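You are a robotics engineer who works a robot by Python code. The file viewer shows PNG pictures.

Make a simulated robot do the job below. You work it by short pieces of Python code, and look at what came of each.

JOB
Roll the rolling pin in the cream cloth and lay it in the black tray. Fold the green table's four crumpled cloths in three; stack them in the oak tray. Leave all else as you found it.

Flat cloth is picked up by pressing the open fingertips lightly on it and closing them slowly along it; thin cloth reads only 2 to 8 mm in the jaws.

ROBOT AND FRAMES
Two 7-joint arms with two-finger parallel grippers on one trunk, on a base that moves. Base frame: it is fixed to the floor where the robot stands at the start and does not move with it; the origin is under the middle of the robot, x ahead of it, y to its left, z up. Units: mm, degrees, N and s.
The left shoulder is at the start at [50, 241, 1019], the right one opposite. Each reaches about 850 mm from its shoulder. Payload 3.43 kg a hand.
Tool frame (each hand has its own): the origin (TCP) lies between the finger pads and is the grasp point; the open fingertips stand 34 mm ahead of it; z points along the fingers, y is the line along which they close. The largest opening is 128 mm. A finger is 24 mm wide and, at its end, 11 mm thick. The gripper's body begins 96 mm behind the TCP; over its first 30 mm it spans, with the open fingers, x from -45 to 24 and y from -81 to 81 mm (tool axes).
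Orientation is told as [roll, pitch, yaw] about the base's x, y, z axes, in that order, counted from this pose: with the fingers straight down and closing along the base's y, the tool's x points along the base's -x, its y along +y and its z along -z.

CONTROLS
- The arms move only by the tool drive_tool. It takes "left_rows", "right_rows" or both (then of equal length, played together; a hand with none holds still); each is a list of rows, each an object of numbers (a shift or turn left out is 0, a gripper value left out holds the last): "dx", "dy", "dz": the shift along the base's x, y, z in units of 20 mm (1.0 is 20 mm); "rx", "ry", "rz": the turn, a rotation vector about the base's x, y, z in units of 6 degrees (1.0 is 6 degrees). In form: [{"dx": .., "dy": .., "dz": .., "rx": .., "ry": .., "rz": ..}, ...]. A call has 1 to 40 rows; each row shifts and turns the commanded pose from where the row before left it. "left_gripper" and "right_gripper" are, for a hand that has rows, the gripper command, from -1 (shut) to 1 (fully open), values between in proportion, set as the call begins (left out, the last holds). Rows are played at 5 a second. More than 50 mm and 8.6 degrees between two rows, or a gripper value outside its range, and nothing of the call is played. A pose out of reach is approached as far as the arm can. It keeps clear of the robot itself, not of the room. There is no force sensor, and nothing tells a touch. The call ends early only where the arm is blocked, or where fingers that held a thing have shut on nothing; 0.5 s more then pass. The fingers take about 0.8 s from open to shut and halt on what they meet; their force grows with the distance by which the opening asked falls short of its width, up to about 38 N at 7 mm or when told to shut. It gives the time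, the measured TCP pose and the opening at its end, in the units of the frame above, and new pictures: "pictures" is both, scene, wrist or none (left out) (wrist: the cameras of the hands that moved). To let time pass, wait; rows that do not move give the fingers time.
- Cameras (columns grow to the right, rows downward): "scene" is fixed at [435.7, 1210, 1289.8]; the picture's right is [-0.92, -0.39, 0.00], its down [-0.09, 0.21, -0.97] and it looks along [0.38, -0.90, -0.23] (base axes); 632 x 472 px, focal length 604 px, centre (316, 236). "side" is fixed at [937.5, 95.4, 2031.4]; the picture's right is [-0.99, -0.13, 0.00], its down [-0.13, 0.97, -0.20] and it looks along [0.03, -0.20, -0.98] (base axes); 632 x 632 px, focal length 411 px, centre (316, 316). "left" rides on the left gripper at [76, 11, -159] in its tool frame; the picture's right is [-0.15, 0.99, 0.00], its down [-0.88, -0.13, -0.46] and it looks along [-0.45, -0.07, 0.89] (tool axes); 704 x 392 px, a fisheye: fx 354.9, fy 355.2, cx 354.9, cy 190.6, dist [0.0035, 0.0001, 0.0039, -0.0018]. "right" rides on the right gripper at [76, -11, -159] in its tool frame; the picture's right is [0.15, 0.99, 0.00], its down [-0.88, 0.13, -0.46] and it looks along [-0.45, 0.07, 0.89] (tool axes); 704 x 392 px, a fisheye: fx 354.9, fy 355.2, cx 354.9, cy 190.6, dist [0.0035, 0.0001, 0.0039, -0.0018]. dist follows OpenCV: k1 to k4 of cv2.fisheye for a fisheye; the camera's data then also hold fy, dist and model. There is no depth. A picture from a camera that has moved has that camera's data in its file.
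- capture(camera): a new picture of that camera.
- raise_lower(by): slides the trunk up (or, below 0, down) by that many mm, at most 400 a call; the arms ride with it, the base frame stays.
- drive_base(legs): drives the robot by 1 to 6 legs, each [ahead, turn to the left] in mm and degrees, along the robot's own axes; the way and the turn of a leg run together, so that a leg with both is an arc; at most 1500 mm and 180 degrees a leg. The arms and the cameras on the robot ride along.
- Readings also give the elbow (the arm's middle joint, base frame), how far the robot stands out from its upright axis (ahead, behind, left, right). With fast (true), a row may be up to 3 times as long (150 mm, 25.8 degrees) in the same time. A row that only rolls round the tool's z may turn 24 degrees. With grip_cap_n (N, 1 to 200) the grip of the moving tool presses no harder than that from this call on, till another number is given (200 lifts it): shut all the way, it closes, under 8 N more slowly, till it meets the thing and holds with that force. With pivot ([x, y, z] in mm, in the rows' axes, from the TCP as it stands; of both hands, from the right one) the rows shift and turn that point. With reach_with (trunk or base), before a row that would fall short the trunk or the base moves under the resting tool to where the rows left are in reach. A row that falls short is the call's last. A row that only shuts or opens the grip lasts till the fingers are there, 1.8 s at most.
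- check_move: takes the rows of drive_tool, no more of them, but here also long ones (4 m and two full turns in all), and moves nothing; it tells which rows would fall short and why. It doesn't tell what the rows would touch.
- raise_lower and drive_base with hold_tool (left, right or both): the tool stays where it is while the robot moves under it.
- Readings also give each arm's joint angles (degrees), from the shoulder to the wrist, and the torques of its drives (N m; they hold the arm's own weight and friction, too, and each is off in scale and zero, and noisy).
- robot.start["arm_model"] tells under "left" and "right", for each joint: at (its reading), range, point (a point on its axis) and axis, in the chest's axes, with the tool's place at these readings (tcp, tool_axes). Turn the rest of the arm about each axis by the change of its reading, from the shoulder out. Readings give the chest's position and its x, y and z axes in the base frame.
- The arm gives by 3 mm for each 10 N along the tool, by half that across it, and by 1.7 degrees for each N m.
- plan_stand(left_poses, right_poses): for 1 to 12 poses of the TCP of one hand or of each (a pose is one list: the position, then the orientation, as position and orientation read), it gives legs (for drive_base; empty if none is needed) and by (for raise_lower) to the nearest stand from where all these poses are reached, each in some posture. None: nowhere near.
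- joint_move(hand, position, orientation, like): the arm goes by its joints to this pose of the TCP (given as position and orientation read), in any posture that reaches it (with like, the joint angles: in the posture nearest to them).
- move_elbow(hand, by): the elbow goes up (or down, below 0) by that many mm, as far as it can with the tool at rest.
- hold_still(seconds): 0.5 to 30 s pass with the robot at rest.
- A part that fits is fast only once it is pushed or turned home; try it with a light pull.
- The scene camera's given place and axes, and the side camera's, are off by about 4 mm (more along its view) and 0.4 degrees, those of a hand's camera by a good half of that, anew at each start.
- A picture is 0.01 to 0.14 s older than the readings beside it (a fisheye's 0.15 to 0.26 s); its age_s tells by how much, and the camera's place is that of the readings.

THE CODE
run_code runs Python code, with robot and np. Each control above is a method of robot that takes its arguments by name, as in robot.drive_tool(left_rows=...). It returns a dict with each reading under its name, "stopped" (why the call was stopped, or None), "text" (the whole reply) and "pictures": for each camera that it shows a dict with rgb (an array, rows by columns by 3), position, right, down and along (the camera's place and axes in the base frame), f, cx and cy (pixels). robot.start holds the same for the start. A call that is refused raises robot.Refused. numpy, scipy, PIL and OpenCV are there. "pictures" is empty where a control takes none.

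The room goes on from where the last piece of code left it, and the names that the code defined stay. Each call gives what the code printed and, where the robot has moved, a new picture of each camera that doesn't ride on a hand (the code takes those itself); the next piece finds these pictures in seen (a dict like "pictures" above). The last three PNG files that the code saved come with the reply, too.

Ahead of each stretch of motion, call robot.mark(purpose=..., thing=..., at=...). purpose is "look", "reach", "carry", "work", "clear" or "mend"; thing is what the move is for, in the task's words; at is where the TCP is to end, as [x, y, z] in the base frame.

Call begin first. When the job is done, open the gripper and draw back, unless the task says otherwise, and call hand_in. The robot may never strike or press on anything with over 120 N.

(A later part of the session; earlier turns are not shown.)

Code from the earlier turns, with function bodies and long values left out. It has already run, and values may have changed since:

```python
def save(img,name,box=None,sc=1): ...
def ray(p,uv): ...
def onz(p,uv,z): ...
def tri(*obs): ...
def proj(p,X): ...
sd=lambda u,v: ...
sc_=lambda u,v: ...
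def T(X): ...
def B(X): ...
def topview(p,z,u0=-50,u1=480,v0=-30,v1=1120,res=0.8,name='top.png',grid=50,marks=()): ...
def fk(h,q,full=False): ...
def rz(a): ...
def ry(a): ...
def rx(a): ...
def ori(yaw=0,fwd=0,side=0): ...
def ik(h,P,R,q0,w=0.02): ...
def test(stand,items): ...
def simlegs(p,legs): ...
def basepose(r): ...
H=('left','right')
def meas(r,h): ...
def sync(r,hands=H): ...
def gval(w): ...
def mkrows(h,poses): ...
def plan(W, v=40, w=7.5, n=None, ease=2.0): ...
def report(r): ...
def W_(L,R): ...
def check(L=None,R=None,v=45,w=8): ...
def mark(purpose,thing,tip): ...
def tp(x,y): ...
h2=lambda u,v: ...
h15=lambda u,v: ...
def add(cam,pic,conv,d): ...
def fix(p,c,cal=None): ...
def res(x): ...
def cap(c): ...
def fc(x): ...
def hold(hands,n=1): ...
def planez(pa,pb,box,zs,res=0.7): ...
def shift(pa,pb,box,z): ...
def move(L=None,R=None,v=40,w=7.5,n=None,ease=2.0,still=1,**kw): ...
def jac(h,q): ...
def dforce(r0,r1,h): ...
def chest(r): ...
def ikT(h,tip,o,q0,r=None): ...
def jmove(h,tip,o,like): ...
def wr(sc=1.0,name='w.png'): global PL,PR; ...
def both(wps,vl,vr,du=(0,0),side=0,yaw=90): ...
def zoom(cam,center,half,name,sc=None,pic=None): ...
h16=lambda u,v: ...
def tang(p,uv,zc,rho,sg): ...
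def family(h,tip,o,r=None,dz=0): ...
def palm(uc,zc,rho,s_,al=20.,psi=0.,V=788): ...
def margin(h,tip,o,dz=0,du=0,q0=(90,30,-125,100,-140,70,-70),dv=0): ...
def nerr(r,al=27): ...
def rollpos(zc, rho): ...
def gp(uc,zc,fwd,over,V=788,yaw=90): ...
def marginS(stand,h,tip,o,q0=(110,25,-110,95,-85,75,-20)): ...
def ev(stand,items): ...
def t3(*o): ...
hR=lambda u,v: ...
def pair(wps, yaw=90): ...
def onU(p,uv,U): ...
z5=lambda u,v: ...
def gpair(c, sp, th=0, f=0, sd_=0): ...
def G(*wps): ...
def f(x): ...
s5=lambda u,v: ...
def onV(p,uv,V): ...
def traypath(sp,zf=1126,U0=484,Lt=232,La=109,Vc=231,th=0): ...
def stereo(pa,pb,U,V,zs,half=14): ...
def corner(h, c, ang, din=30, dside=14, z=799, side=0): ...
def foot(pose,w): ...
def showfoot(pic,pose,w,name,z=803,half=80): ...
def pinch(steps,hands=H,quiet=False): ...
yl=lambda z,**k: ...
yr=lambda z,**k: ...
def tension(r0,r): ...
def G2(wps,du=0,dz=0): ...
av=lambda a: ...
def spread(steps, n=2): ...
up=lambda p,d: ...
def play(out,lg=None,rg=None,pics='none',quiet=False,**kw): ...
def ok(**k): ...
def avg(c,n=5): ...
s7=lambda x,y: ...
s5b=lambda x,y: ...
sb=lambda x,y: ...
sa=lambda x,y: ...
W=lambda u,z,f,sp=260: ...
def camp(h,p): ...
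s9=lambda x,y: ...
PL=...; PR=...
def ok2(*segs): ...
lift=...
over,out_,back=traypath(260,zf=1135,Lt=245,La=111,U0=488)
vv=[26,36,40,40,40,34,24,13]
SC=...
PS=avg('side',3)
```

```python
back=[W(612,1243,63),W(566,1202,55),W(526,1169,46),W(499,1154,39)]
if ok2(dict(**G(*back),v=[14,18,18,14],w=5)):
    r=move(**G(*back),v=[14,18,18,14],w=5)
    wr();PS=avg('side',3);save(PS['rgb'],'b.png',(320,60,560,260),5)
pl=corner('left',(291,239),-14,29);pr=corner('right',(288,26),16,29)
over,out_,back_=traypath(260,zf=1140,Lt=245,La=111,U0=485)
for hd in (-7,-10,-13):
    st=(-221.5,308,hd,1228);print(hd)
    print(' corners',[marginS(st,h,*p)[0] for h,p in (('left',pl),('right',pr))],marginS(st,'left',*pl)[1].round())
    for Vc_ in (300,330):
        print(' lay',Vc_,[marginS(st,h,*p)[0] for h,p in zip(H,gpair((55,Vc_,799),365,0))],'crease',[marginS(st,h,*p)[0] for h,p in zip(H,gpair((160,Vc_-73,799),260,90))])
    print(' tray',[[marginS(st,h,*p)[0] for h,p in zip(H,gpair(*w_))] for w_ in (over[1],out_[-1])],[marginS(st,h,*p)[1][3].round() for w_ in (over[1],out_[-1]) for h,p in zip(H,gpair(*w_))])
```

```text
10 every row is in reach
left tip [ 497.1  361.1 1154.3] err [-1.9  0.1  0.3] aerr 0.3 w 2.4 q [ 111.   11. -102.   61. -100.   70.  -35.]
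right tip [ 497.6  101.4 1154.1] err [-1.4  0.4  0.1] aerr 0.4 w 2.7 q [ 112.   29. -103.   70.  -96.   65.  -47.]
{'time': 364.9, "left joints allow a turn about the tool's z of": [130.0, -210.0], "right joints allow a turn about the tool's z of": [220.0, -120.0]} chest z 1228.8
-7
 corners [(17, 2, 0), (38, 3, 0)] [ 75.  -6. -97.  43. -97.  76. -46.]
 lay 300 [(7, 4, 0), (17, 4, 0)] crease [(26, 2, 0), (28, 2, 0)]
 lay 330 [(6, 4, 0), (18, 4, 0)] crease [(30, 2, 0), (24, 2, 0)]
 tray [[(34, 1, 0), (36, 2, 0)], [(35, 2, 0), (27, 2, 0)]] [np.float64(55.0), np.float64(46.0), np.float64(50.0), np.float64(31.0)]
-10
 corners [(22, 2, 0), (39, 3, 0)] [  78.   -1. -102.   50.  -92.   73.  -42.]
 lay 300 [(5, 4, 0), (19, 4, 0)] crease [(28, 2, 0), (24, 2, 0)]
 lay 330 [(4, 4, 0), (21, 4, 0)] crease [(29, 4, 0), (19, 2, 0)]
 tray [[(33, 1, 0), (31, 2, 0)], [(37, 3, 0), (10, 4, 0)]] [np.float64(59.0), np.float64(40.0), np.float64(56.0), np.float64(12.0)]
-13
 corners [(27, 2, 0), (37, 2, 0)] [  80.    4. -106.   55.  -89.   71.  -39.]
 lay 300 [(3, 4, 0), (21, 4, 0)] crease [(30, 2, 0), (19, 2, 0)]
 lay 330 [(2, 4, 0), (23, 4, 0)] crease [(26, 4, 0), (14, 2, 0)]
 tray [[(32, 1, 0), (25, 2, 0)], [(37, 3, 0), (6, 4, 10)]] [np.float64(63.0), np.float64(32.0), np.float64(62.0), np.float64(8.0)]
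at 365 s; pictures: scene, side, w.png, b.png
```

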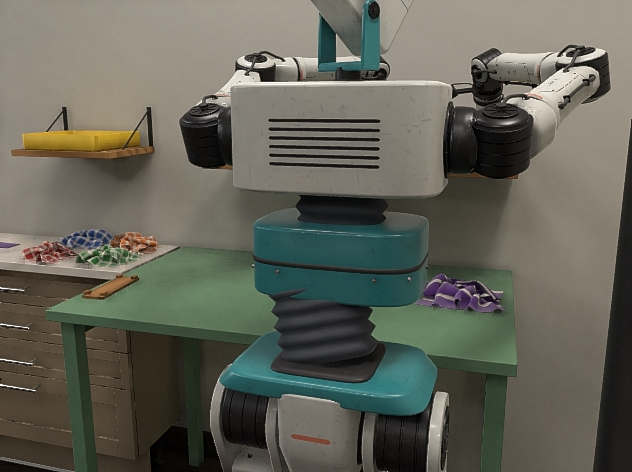

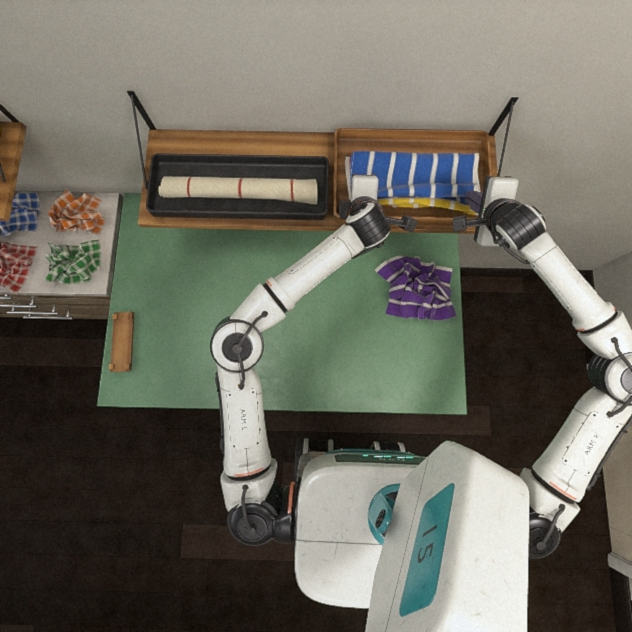

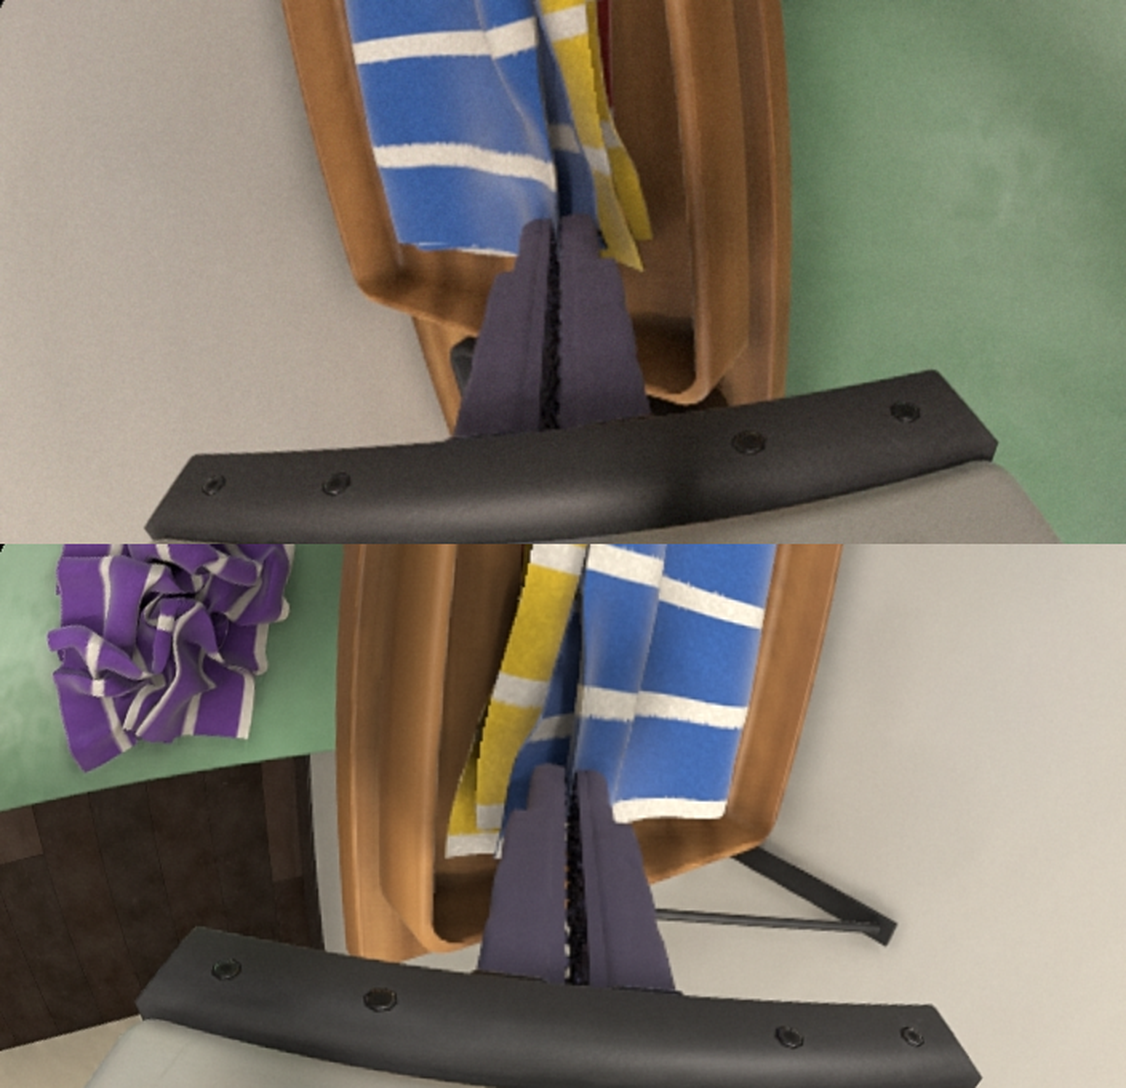

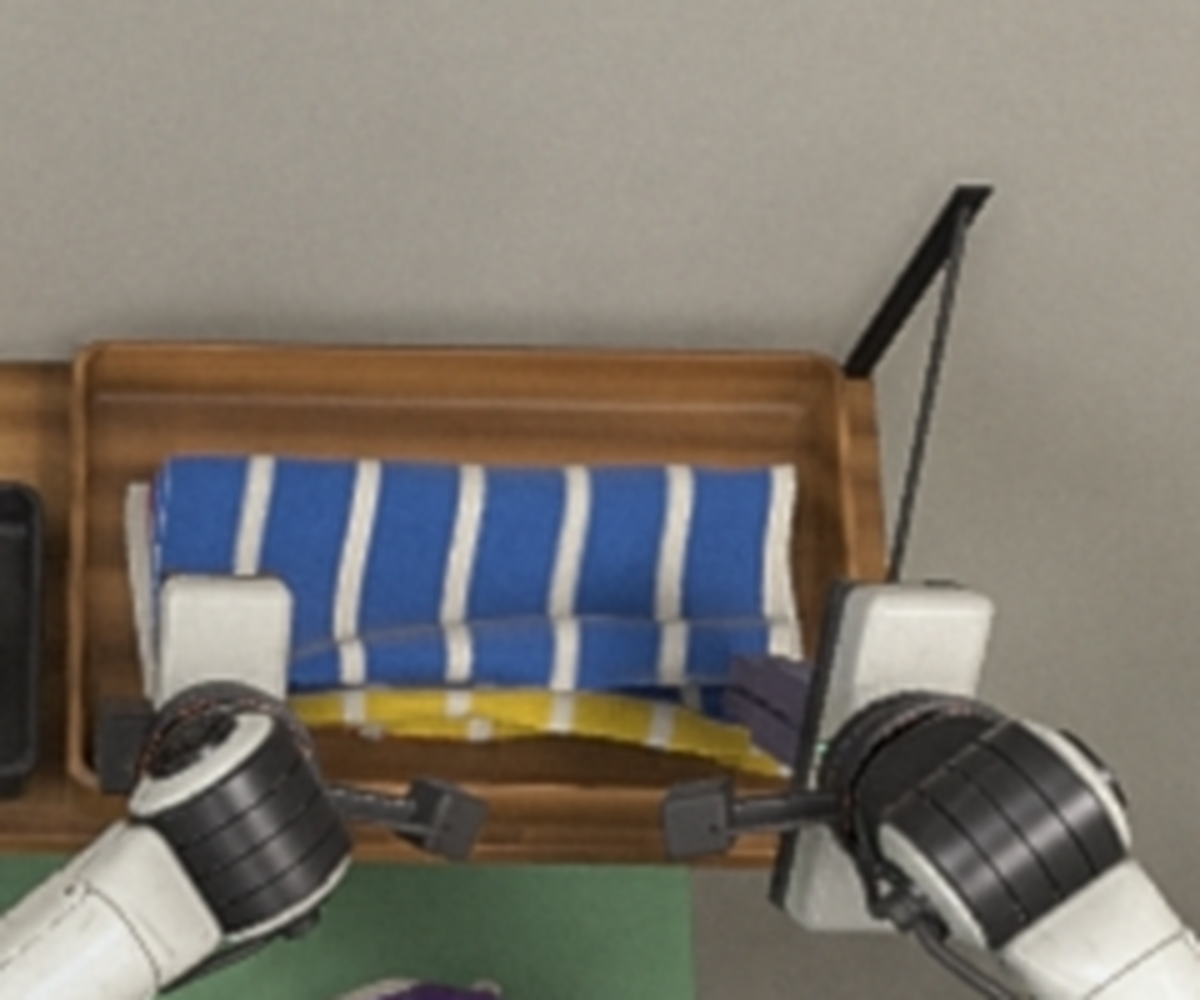

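```python
r=move(**G(W(487,1150,35,261)),n=3)
wr();PS=avg('side',3);save(PS['rgb'],'b.png',(320,60,560,260),5)
```

```text
left tip [ 485.6  361.3 1149.6] err [-1.4 -0.2 -0.4] aerr 0.2 w 2.4 q [ 111.   10. -100.   59.  -96.   72.  -38.]
right tip [ 485.5  100.9 1149.9] err [-1.5  0.4 -0.1] aerr 0.2 w 2.7 q [ 112.   28. -102.   68.  -94.   69.  -49.]
{'time': 366.1, "left joints allow a turn about the tool's z of": [130.0, -210.0], "right joints allow a turn about the tool's z of": [220.0, -120.0]} chest z 1228.8
at 366 s; pictures: scene, side, w.png, b.png
```

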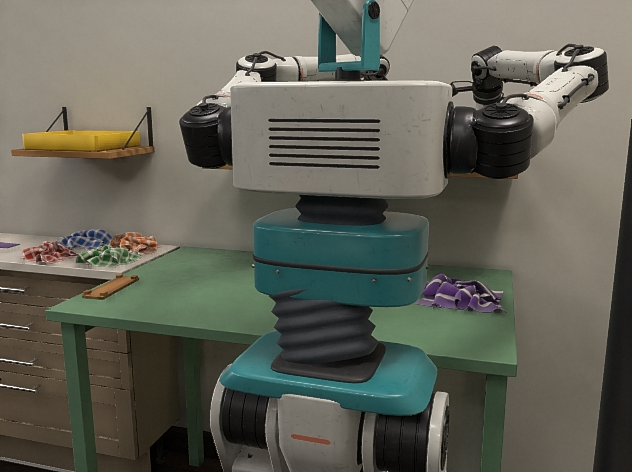

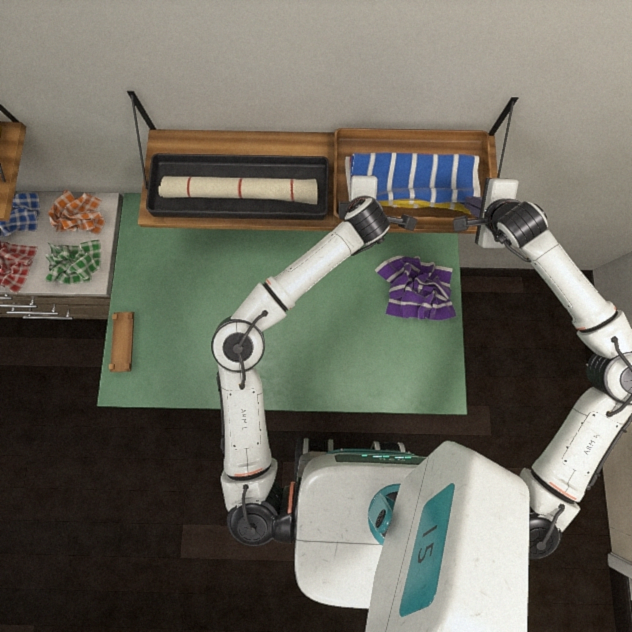

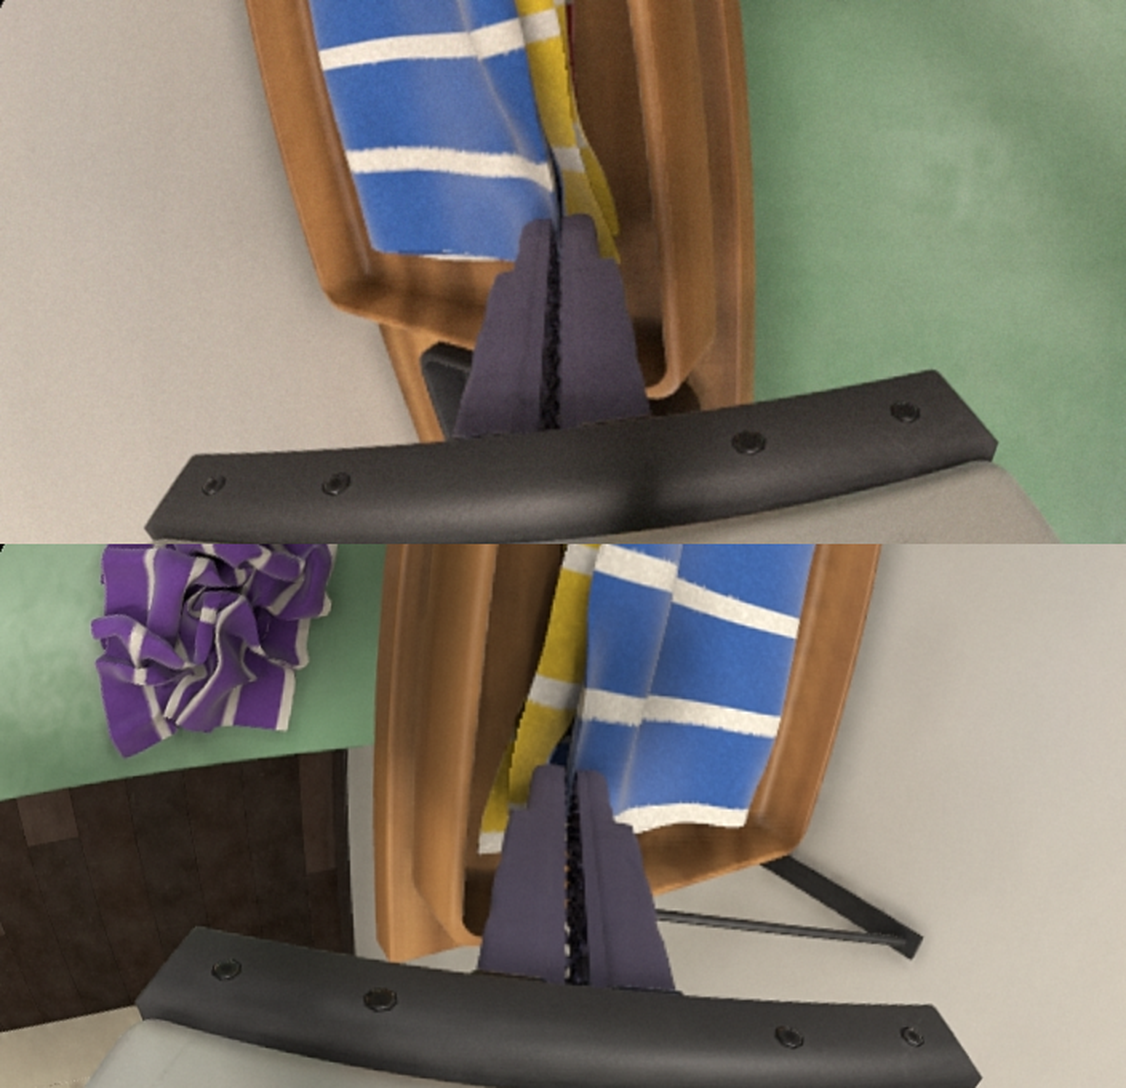

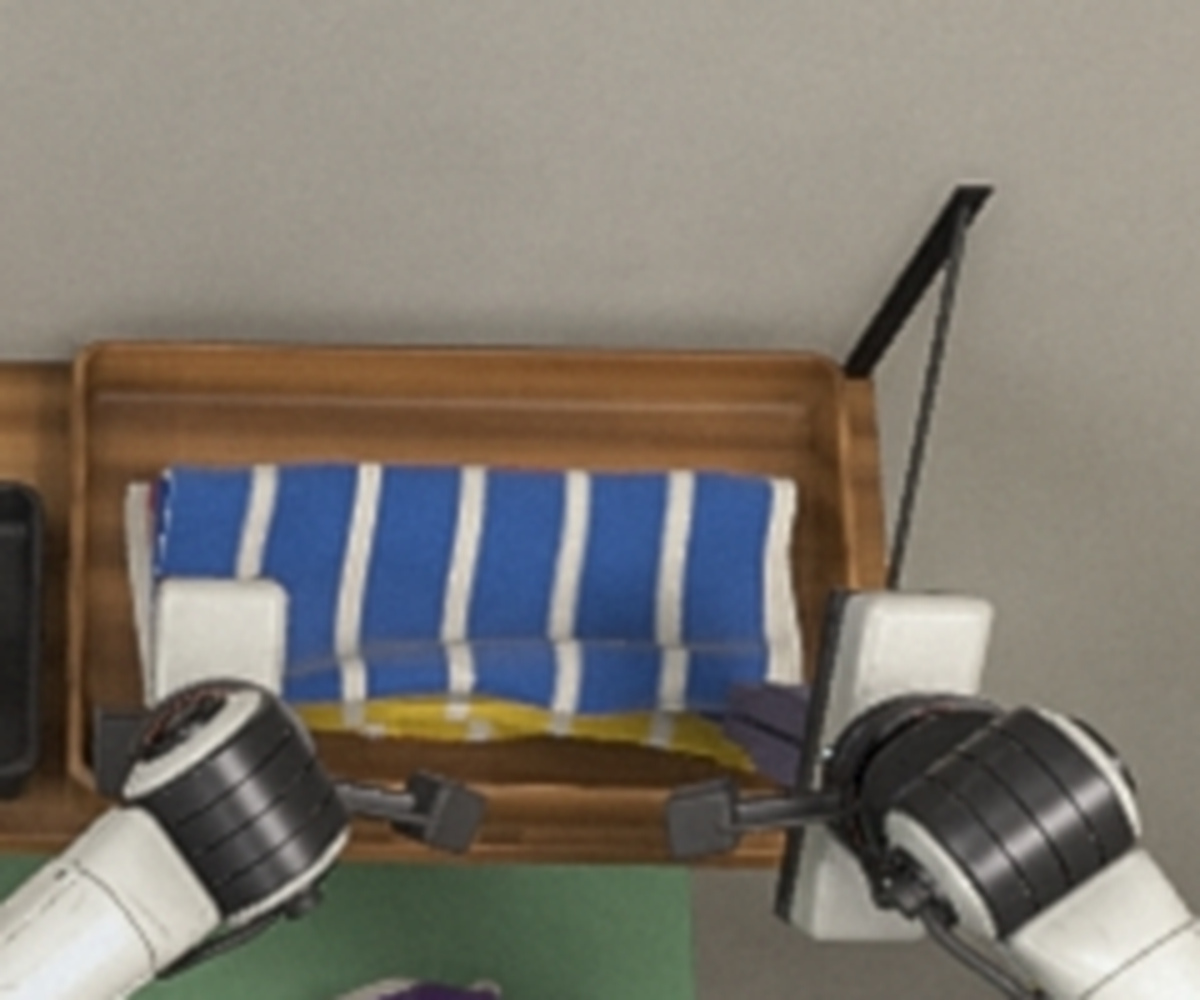

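```python
print('ridge s2',t3((PS,sb(566,642)),(PR,hR(676,573))),'near',t3((PS,sb(566,712)),(PR,hR(597,561))),'behind',t3((PS,sb(562,636)),(PR,hR(678,592))),'far',t3((PS,sb(577,472)),(PR,hR(797,627))))
print('ridge s1',t3((PS,sb(673,648)),(PR,hR(645,712))),'near',t3((PS,sb(670,712)),(PR,hR(583,703))),'far',t3((PS,sb(682,472)),(PR,hR(779,725))))
print('ridge s4',t3((PS,sb(350,655)),(PL,h16(473,45))),'near',t3((PS,sb(355,703)),(PL,h16(525,33))),'far',t3((PS,sb(370,463)),(PL,h16(321,60))))
save(PR['rgb'][0:220,280:560],'a.png',None,4.2)
```

```text
ridge s2 (array([ 511.6,  187.3, 1158.3]), np.float64(0.6)) near (array([ 480. ,  186.2, 1153.2]), np.float64(0.1)) behind (array([ 523.3,  183.1, 1146.7]), np.float64(2.4)) far (array([ 601.1,  178.5, 1154.7]), np.float64(0.5))
ridge s1 (array([ 513.5,  135.3, 1153. ]), np.float64(0.6)) near (array([ 477.9,  140.4, 1160.1]), np.float64(0.6)) far (array([ 600.3,  130.5, 1158.1]), np.float64(0.6))
ridge s4 (array([ 507.1,  284.6, 1150.9]), np.float64(0.2)) near (array([ 481.5,  283.5, 1153.3]), np.float64(0.4)) far (array([ 604.3,  274.5, 1153.7]), np.float64(0.6))
at 366 s; pictures: a.png
```

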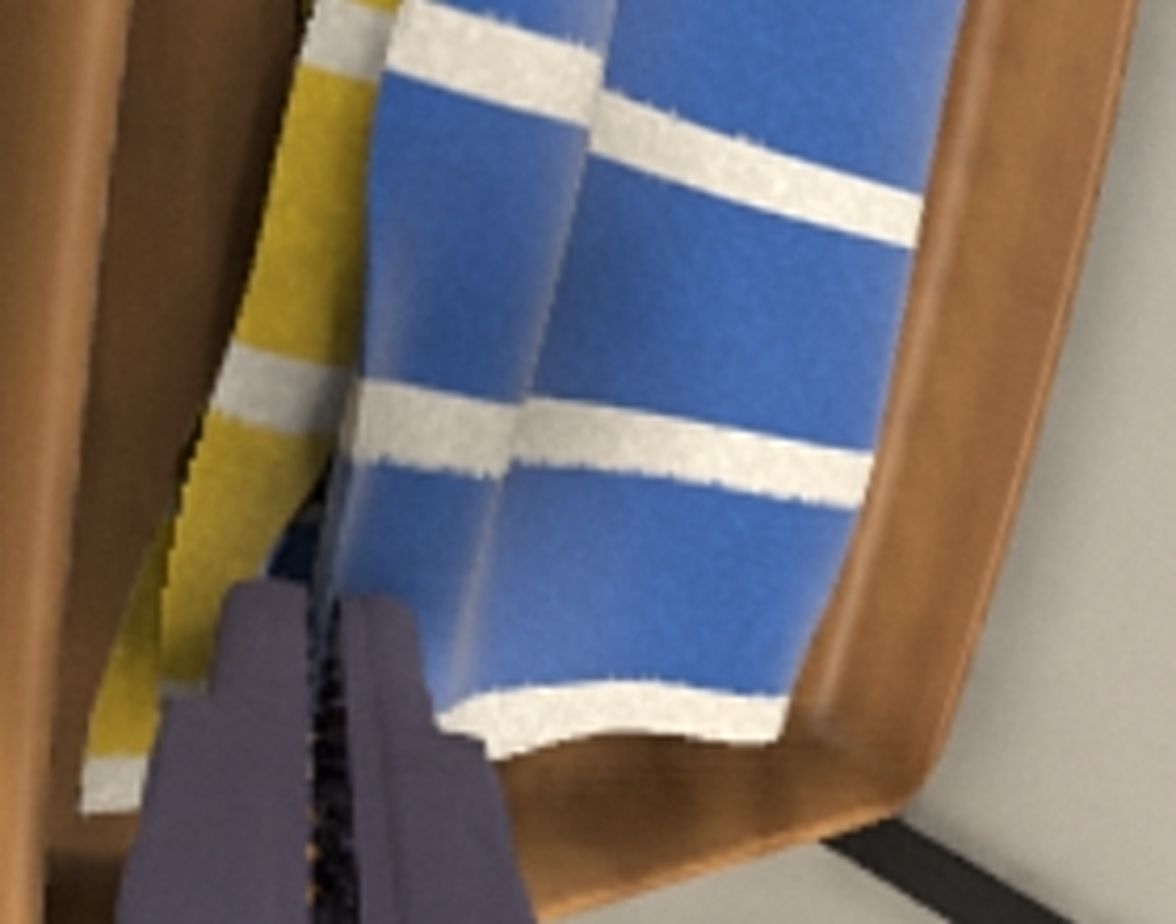

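```python
rel1=[W(486,1146,34,261)]
rel2=[W(481,1156,34),W(463,1185,33),W(418,1215,31),((335,240,1170),260,0,22)]
if ok2(dict(**G(*rel1),n=3),dict(**G(*rel2),v=[10,20,30,36])):
    mark('clear','blue cloth: let go of it on the stack',gpair(*rel2[-1])[0][0])
    r=move(**G(*rel1),n=3,lg=14,rg=14,still=0,quiet=True)
    r=move(**G(*rel2),v=[10,20,30,36],still=0,quiet=True)
    mark('reach','purple cloth: its two near corners',pl[0])
    r=robot.drive_base(legs=[[0,-6.5]]);print(r['stopped'],basepose(r));sync(r);report(r)
    Lw=[((305,275,1020),(84,8,0)),(pl[0]+[0,22,62],pl[1])];Rw=[((300,48,1000),(-84,8,0)),up(pr,32)]
    if ok2(dict(L=Lw,R=Rw),dict(L=[up(pl,-6)],R=[up(pr,-6)])):
        r=move(Lw,Rw,v=[42,34],lg=42,rg=42)
    wr();PS=avg('side',3);save(PS['rgb'],'b.png',(320,60,560,260),5)
```

```text
12 every row is in reach
None [-220.1  302.    -7.7]
left tip [ 337.3  306.5 1170.2] err [0. 0. 0.] aerr 0.0 w 14.4 q [120.  21. -96.  85. -83.  88. -25.]
right tip [ 308.2   48.4 1170. ] err [0. 0. 0.] aerr 0.0 w 13.8 q [ 122.   38. -100.   92.  -82.   86.  -38.]
{'time': 370.5} chest z 1227.7
13 every row is in reach
left tip [315.2 240.6 860.3] err [-0.5  0.2 -0.7] aerr 0.0 w 42.3 q [  86.    2. -106.   58.  -85.   75.  -41.]
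right tip [311.8  47.4 830.6] err [-0.2 -0.1 -0.4] aerr 0.3 w 41.7 q [  87.   25. -111.   67.  -84.   68.  -72.]
{'time': 373.3, "left joints allow a turn about the tool's z of": [130.0, -210.0], "right joints allow a turn about the tool's z of": [250.0, -100.0]} chest z 1231.3
at 373 s; pictures: scene, side, w.png, b.png
```

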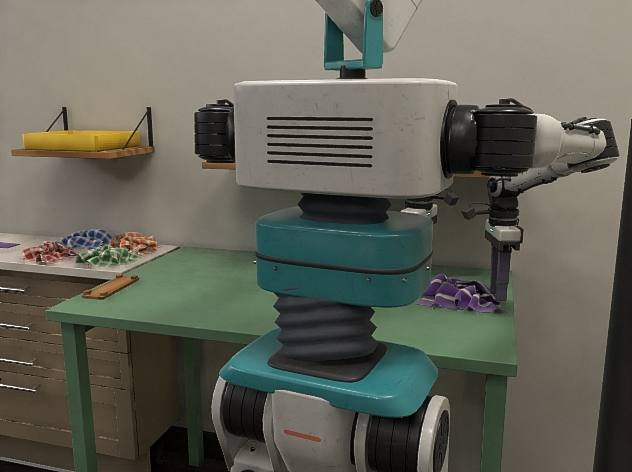

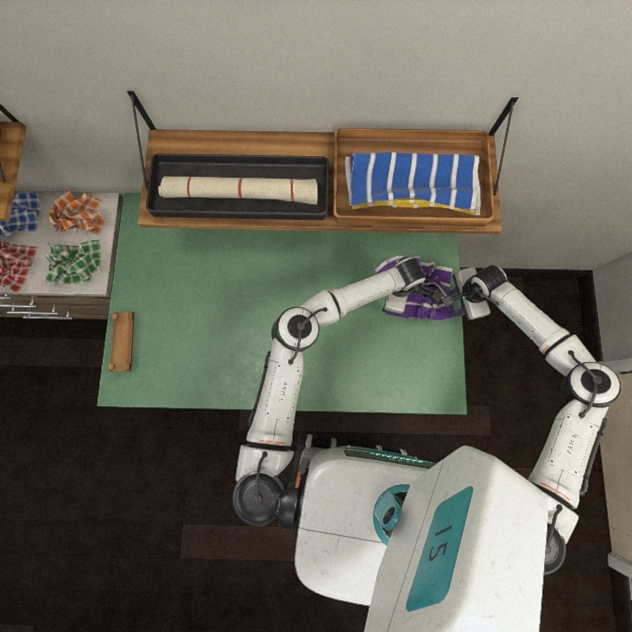

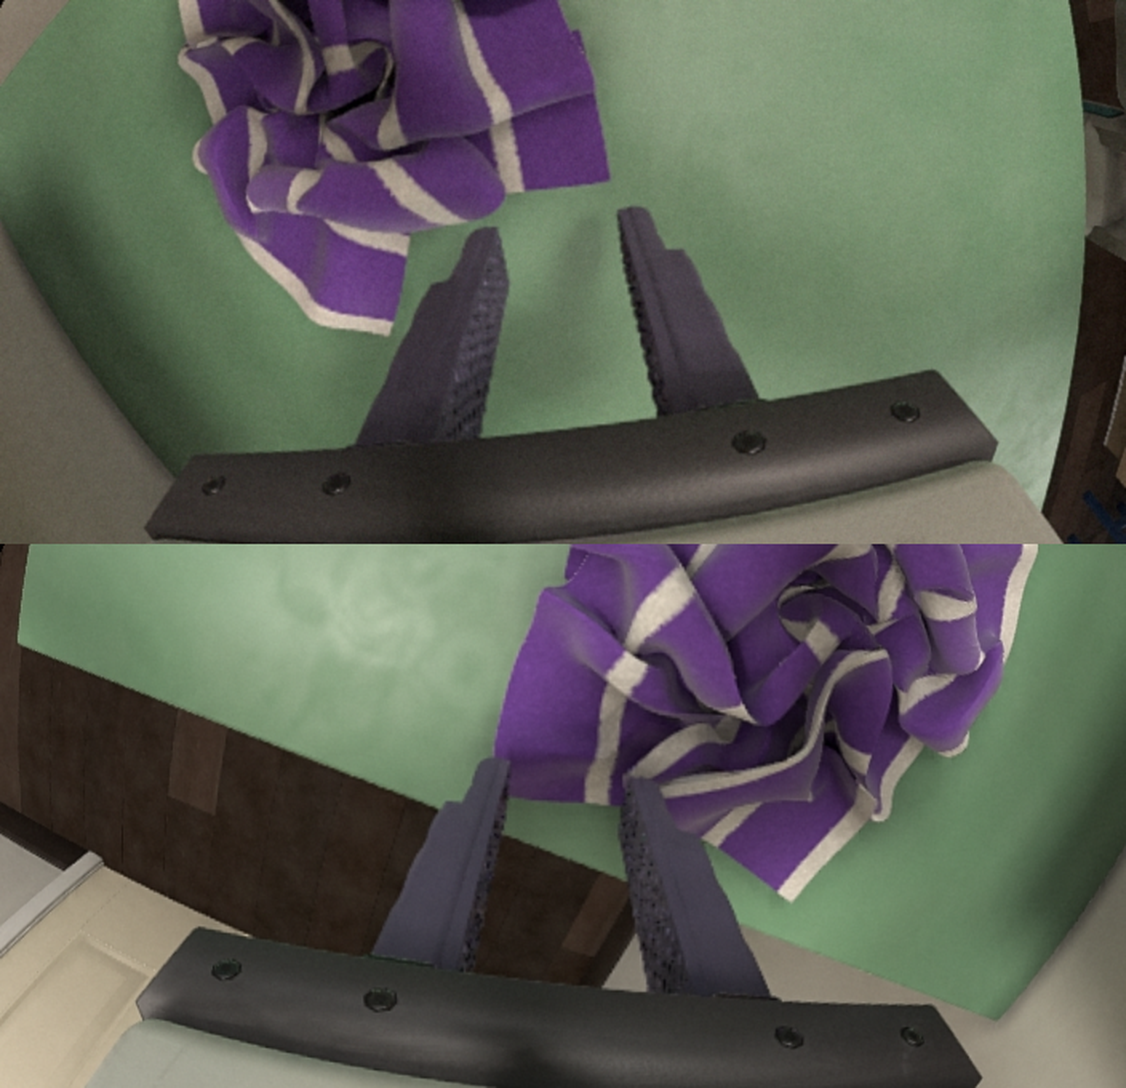

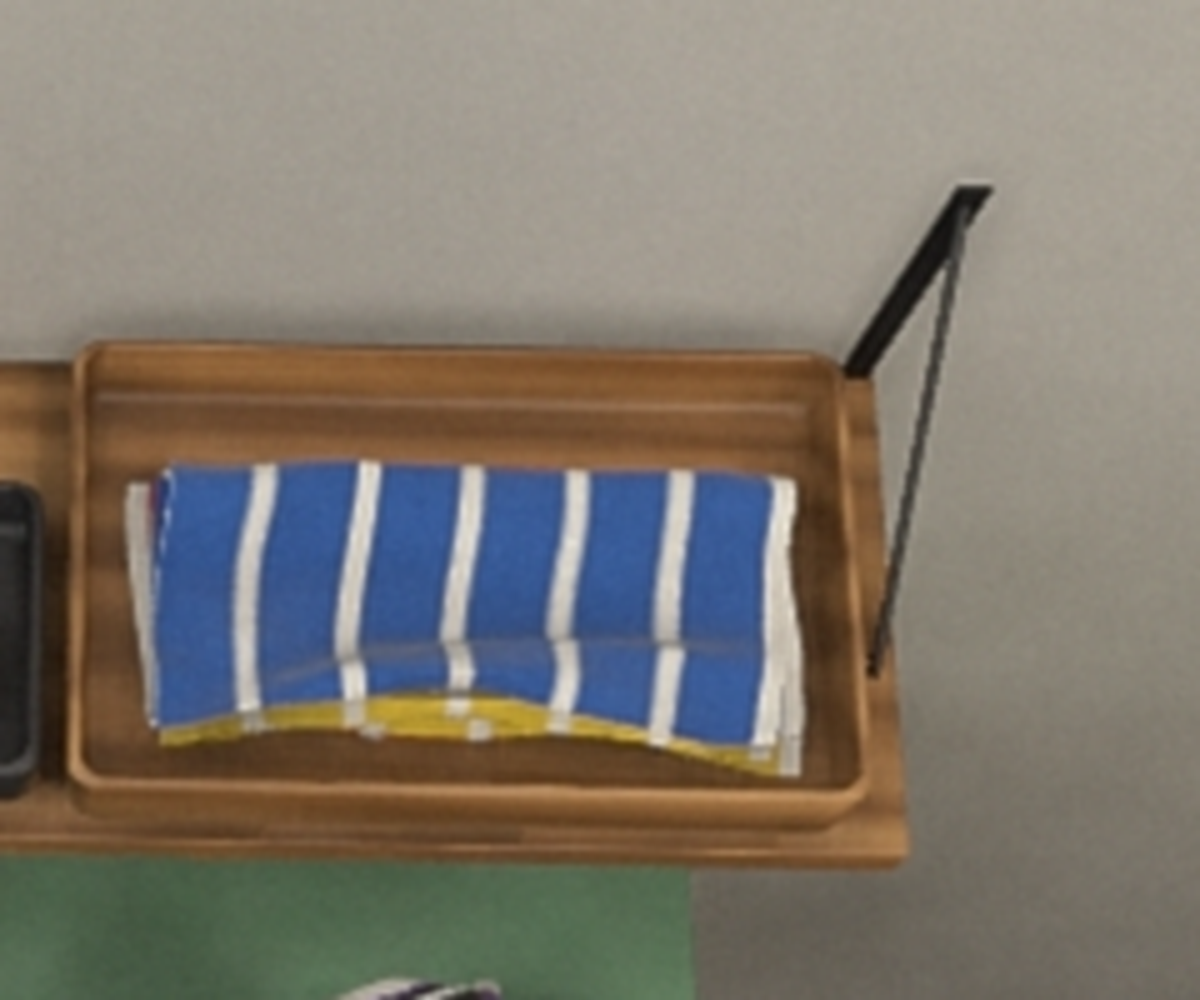

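```python
PL=avg('left',4);PR=avg('right',4)
showfoot(PL,pl,42,'a.png',z=802);showfoot(PR,pr,42,'b.png',z=802)
SC=avg('scene',6);save(SC['rgb'],'c.png',(405,255,525,325),10)
```

```text
at 373 s; pictures: a.png, b.png, c.png
```

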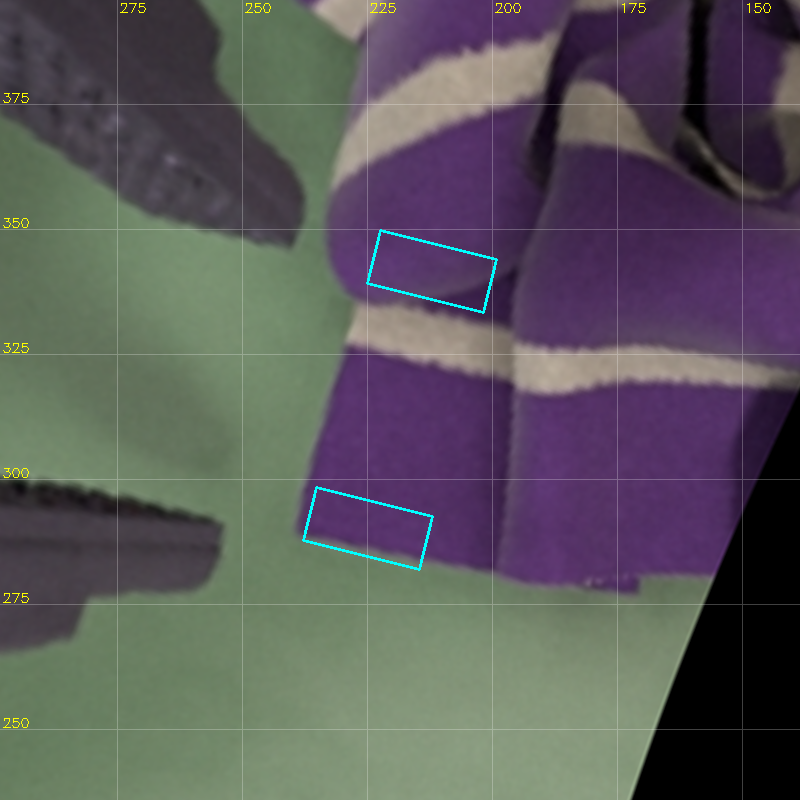

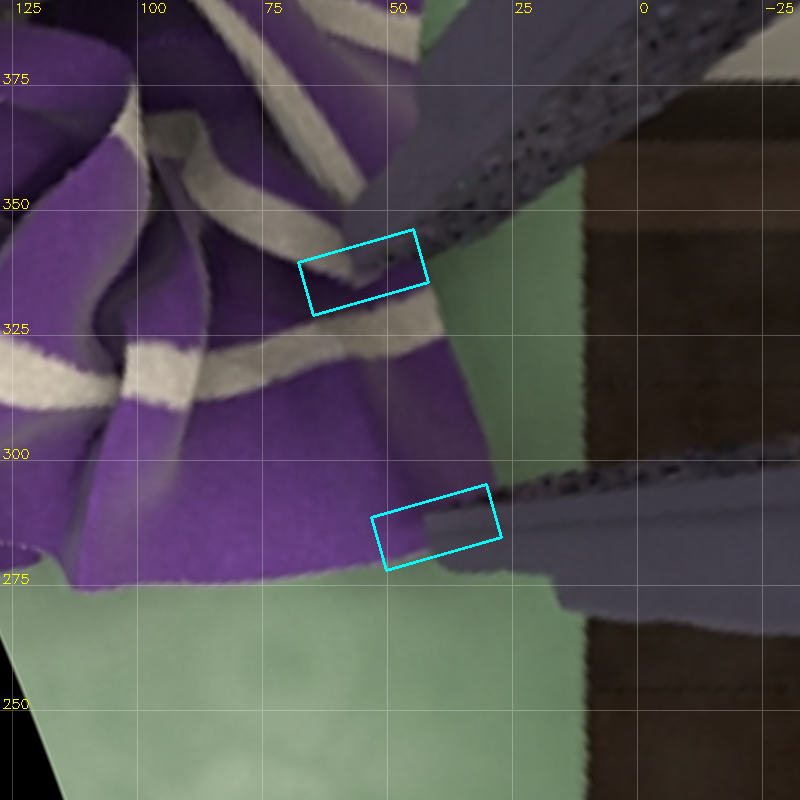

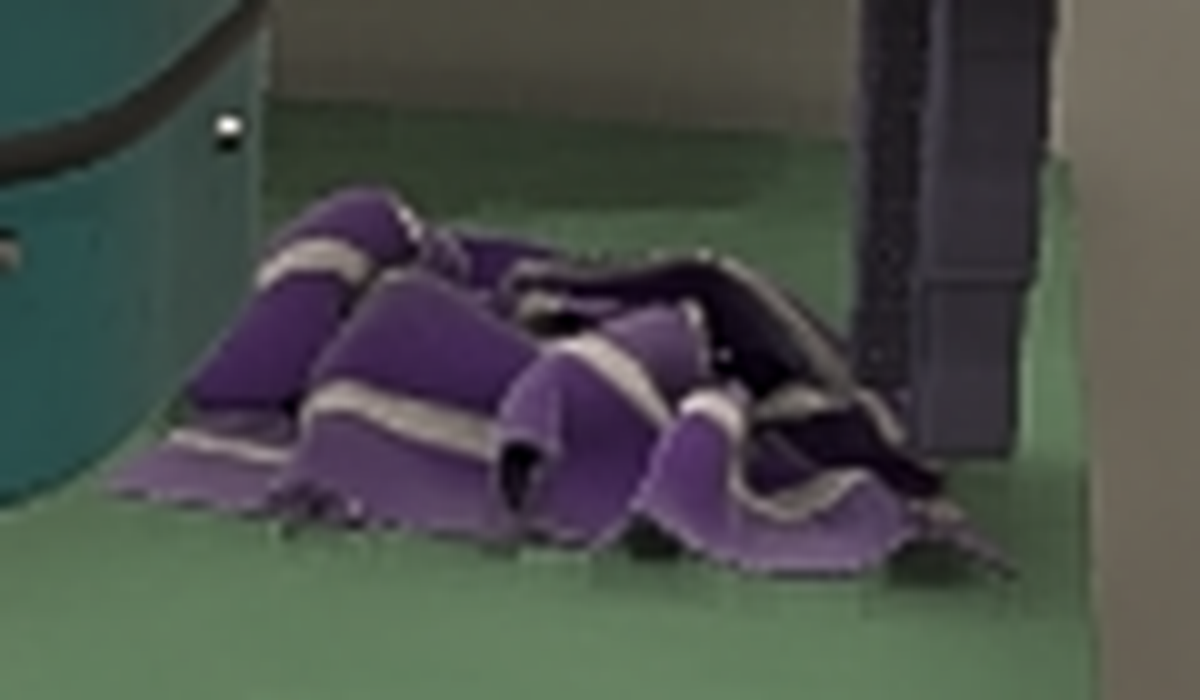

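```python
r1=corner('right',(287,25),19,21.5,11,804.5);r2=corner('right',(287,25),19,28.5,11,804);r3=corner('right',(287,25),19,28.5,11,799)
r=move(R=[up(r1,10),r1],n=4,rg=28,still=0,quiet=True);r0=r
r=move(R=[r2],n=2,ease=0,rg=42,still=0,quiet=True)
r=move(R=[r3],n=2,ease=0,still=0)
fr=dforce(r0,r,'right');print(fr)
PR=avg('right',2);save(PR['rgb'][0:260,200:560],'a.png',None,3.2)
```

```text
left tip [315.1 240.6 861.1] err [-0.6  0.2  0.1] aerr 0.1 w 42.3 q [  86.    2. -106.   58.  -85.   75.  -41.]
right tip [310.5  45.  801.4] err [0.2 0.3 2.4] aerr 0.1 w 41.7 q [  83.   24. -111.   64.  -85.   66.  -77.]
{'time': 375.9, "right joints allow a turn about the tool's z of": [250.0, -90.0]} chest z 1231.4
[-0.9 -0.1  3.9]
at 376 s; pictures: scene, side, a.png
```

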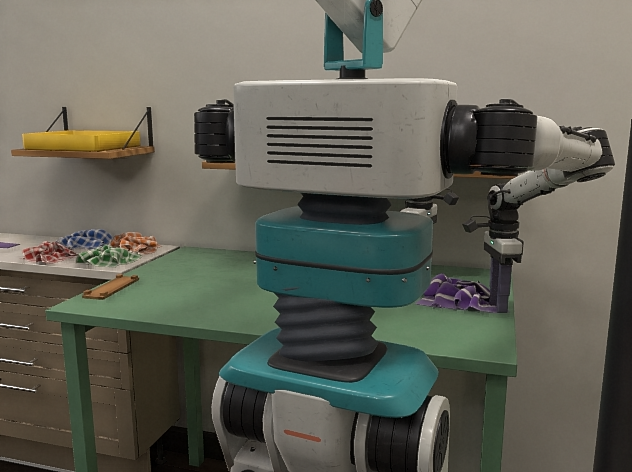

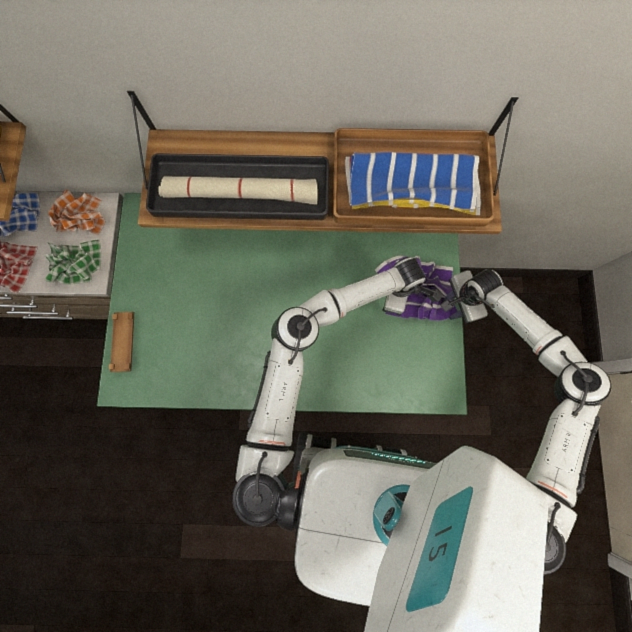

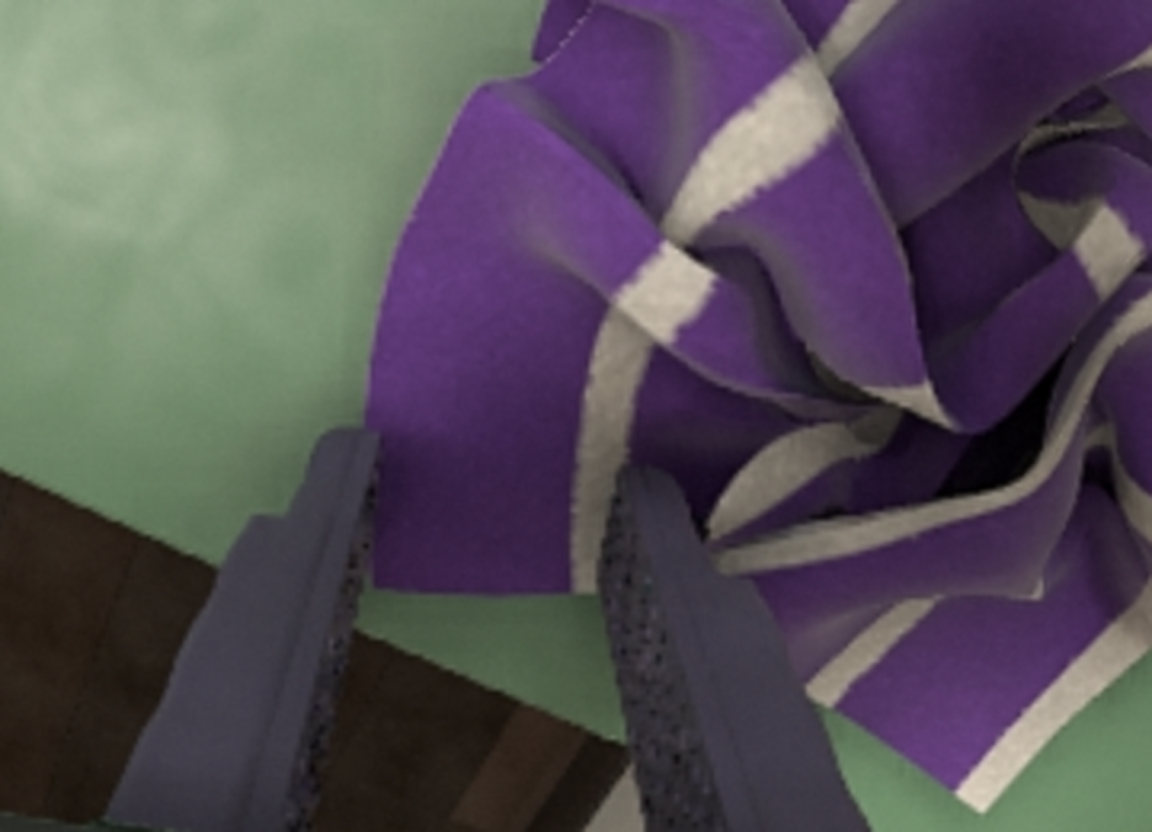

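```python
mark('work','purple cloth: pinch its near right corner',r3[0])
r=pinch((29,15,0),hands=('right',))
PR=avg('right',2);save(PR['rgb'][0:260,200:560],'a.png',None,3.2)
PL=avg('left',2);showfoot(PL,corner('left',(289,239),-14,28.5),42,'b.png',z=802)
```

```text
widths 42.3 2.4 t 379.5
at 380 s; pictures: scene, side, a.png, b.png
```

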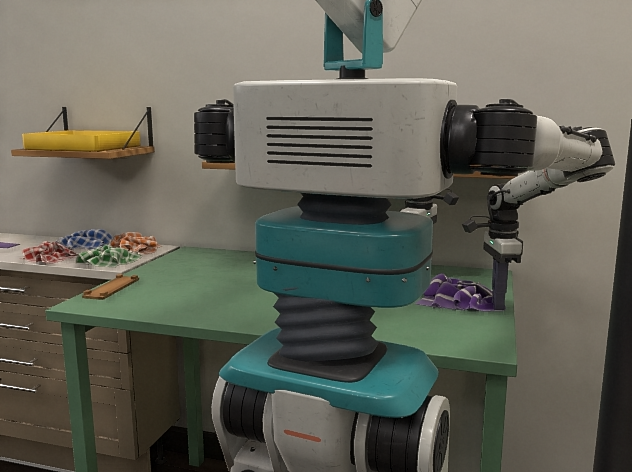

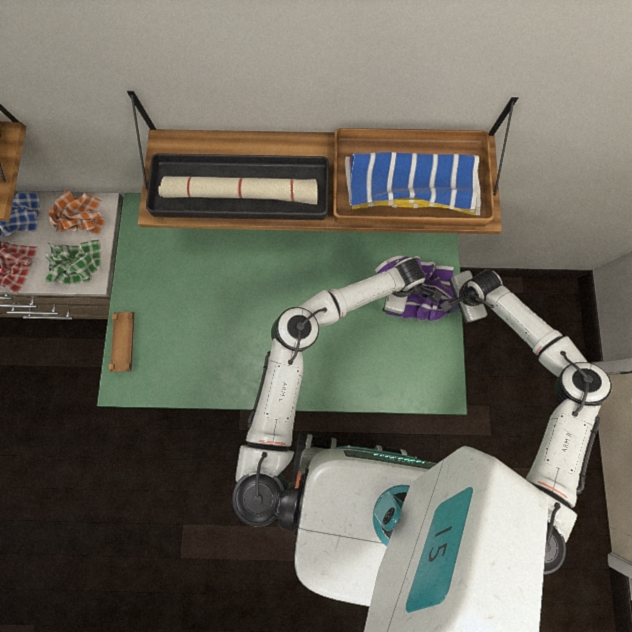

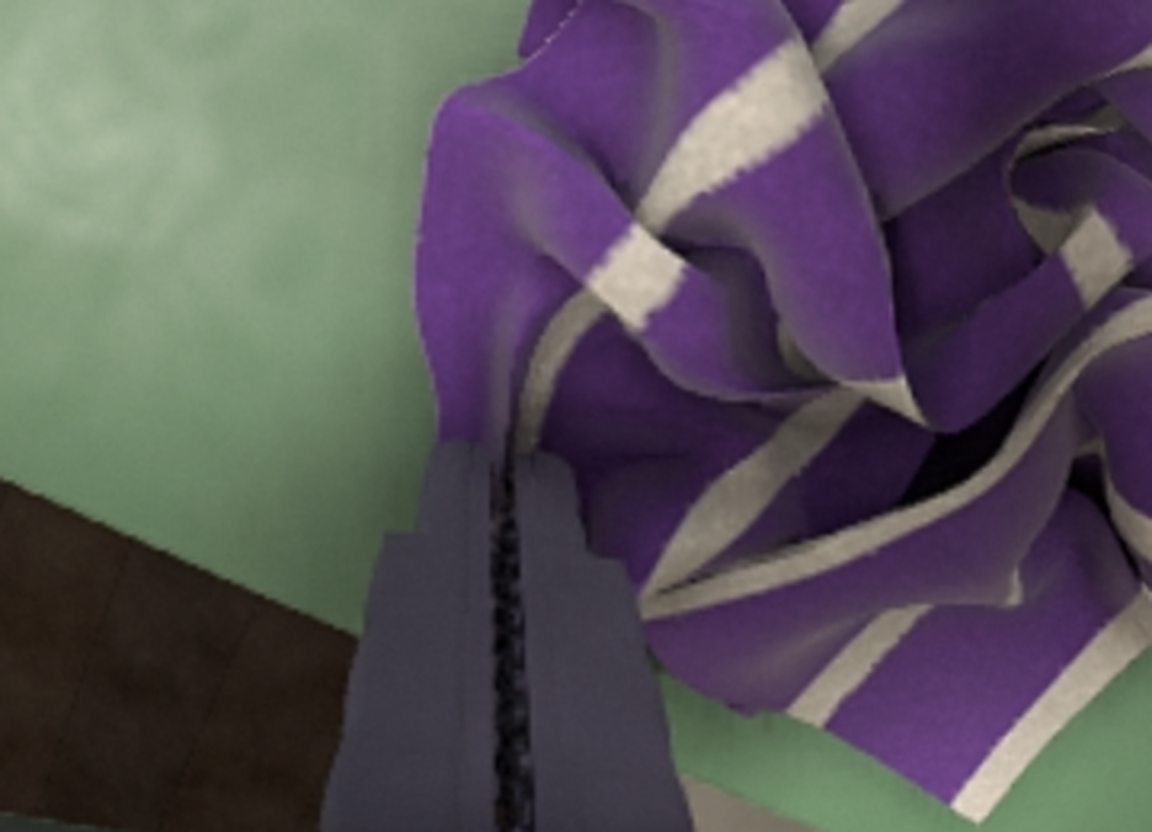

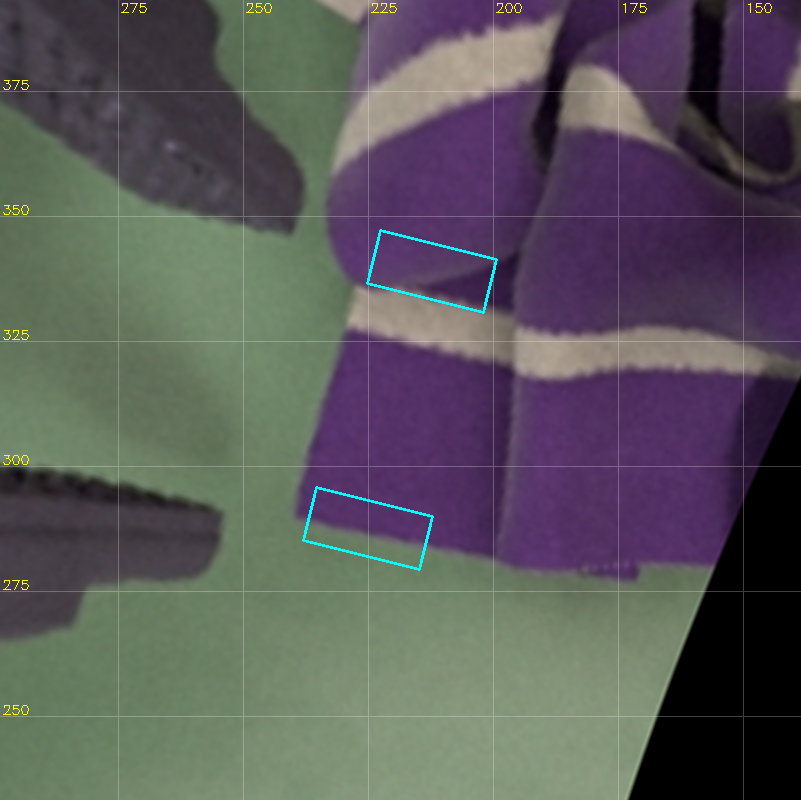

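```python
cL=(289.5,239.5)
l1=corner('left',cL,-14,21.5,12,805);l2=corner('left',cL,-14,30.5,12,804.5);l3=corner('left',cL,-14,30.5,12,799)
rl=(r3[0]+[0,0,8],rx(14)@r3[1]);rm=(r3[0]+[0,0,7],rx(11)@r3[1])
print(np.linalg.norm(camp('left',l3)-camp('right',rl)),np.linalg.norm(camp('left',up(l1,18))-camp('right',rm)))
Lw=[up(l1,18),l1];Rw=[rm,rl]
if ok2(dict(L=Lw,R=Rw,n=6),dict(L=[up(l3,-6)],n=2)):
    mark('reach','purple cloth: its near left corner',l3[0])
    r=move(Lw,Rw,n=6,lg=28,still=0,quiet=True);r0=r
    r=move(L=[l2],n=2,ease=0,lg=42,still=0,quiet=True)
    r=move(L=[l3],n=2,ease=0,still=0)
    print(dforce(r0,r,'left'))
    PL=avg('left',2);save(PL['rgb'][0:260,150:510],'a.png',None,3.2)
```

```text
88.01478688087265 77.12985917413856
8 every row is in reach
left tip [315.9 220.9 801.5] err [-0.3  0.4  2.5] aerr 0.1 w 42.3 q [  79.   -5. -107.   45.  -86.   71.  -45.]
right tip [309.7  44.5 807.8] err [-0.6 -0.1  0.8] aerr 0.1 w 2.4 q [  79.   31. -103.   61.  -75.   64.  -91.]
{'time': 382.4, "left joints allow a turn about the tool's z of": [120.0, -220.0]} chest z 1231.4
[-0.8  0.7  6.9]
at 382 s; pictures: scene, side, a.png
```

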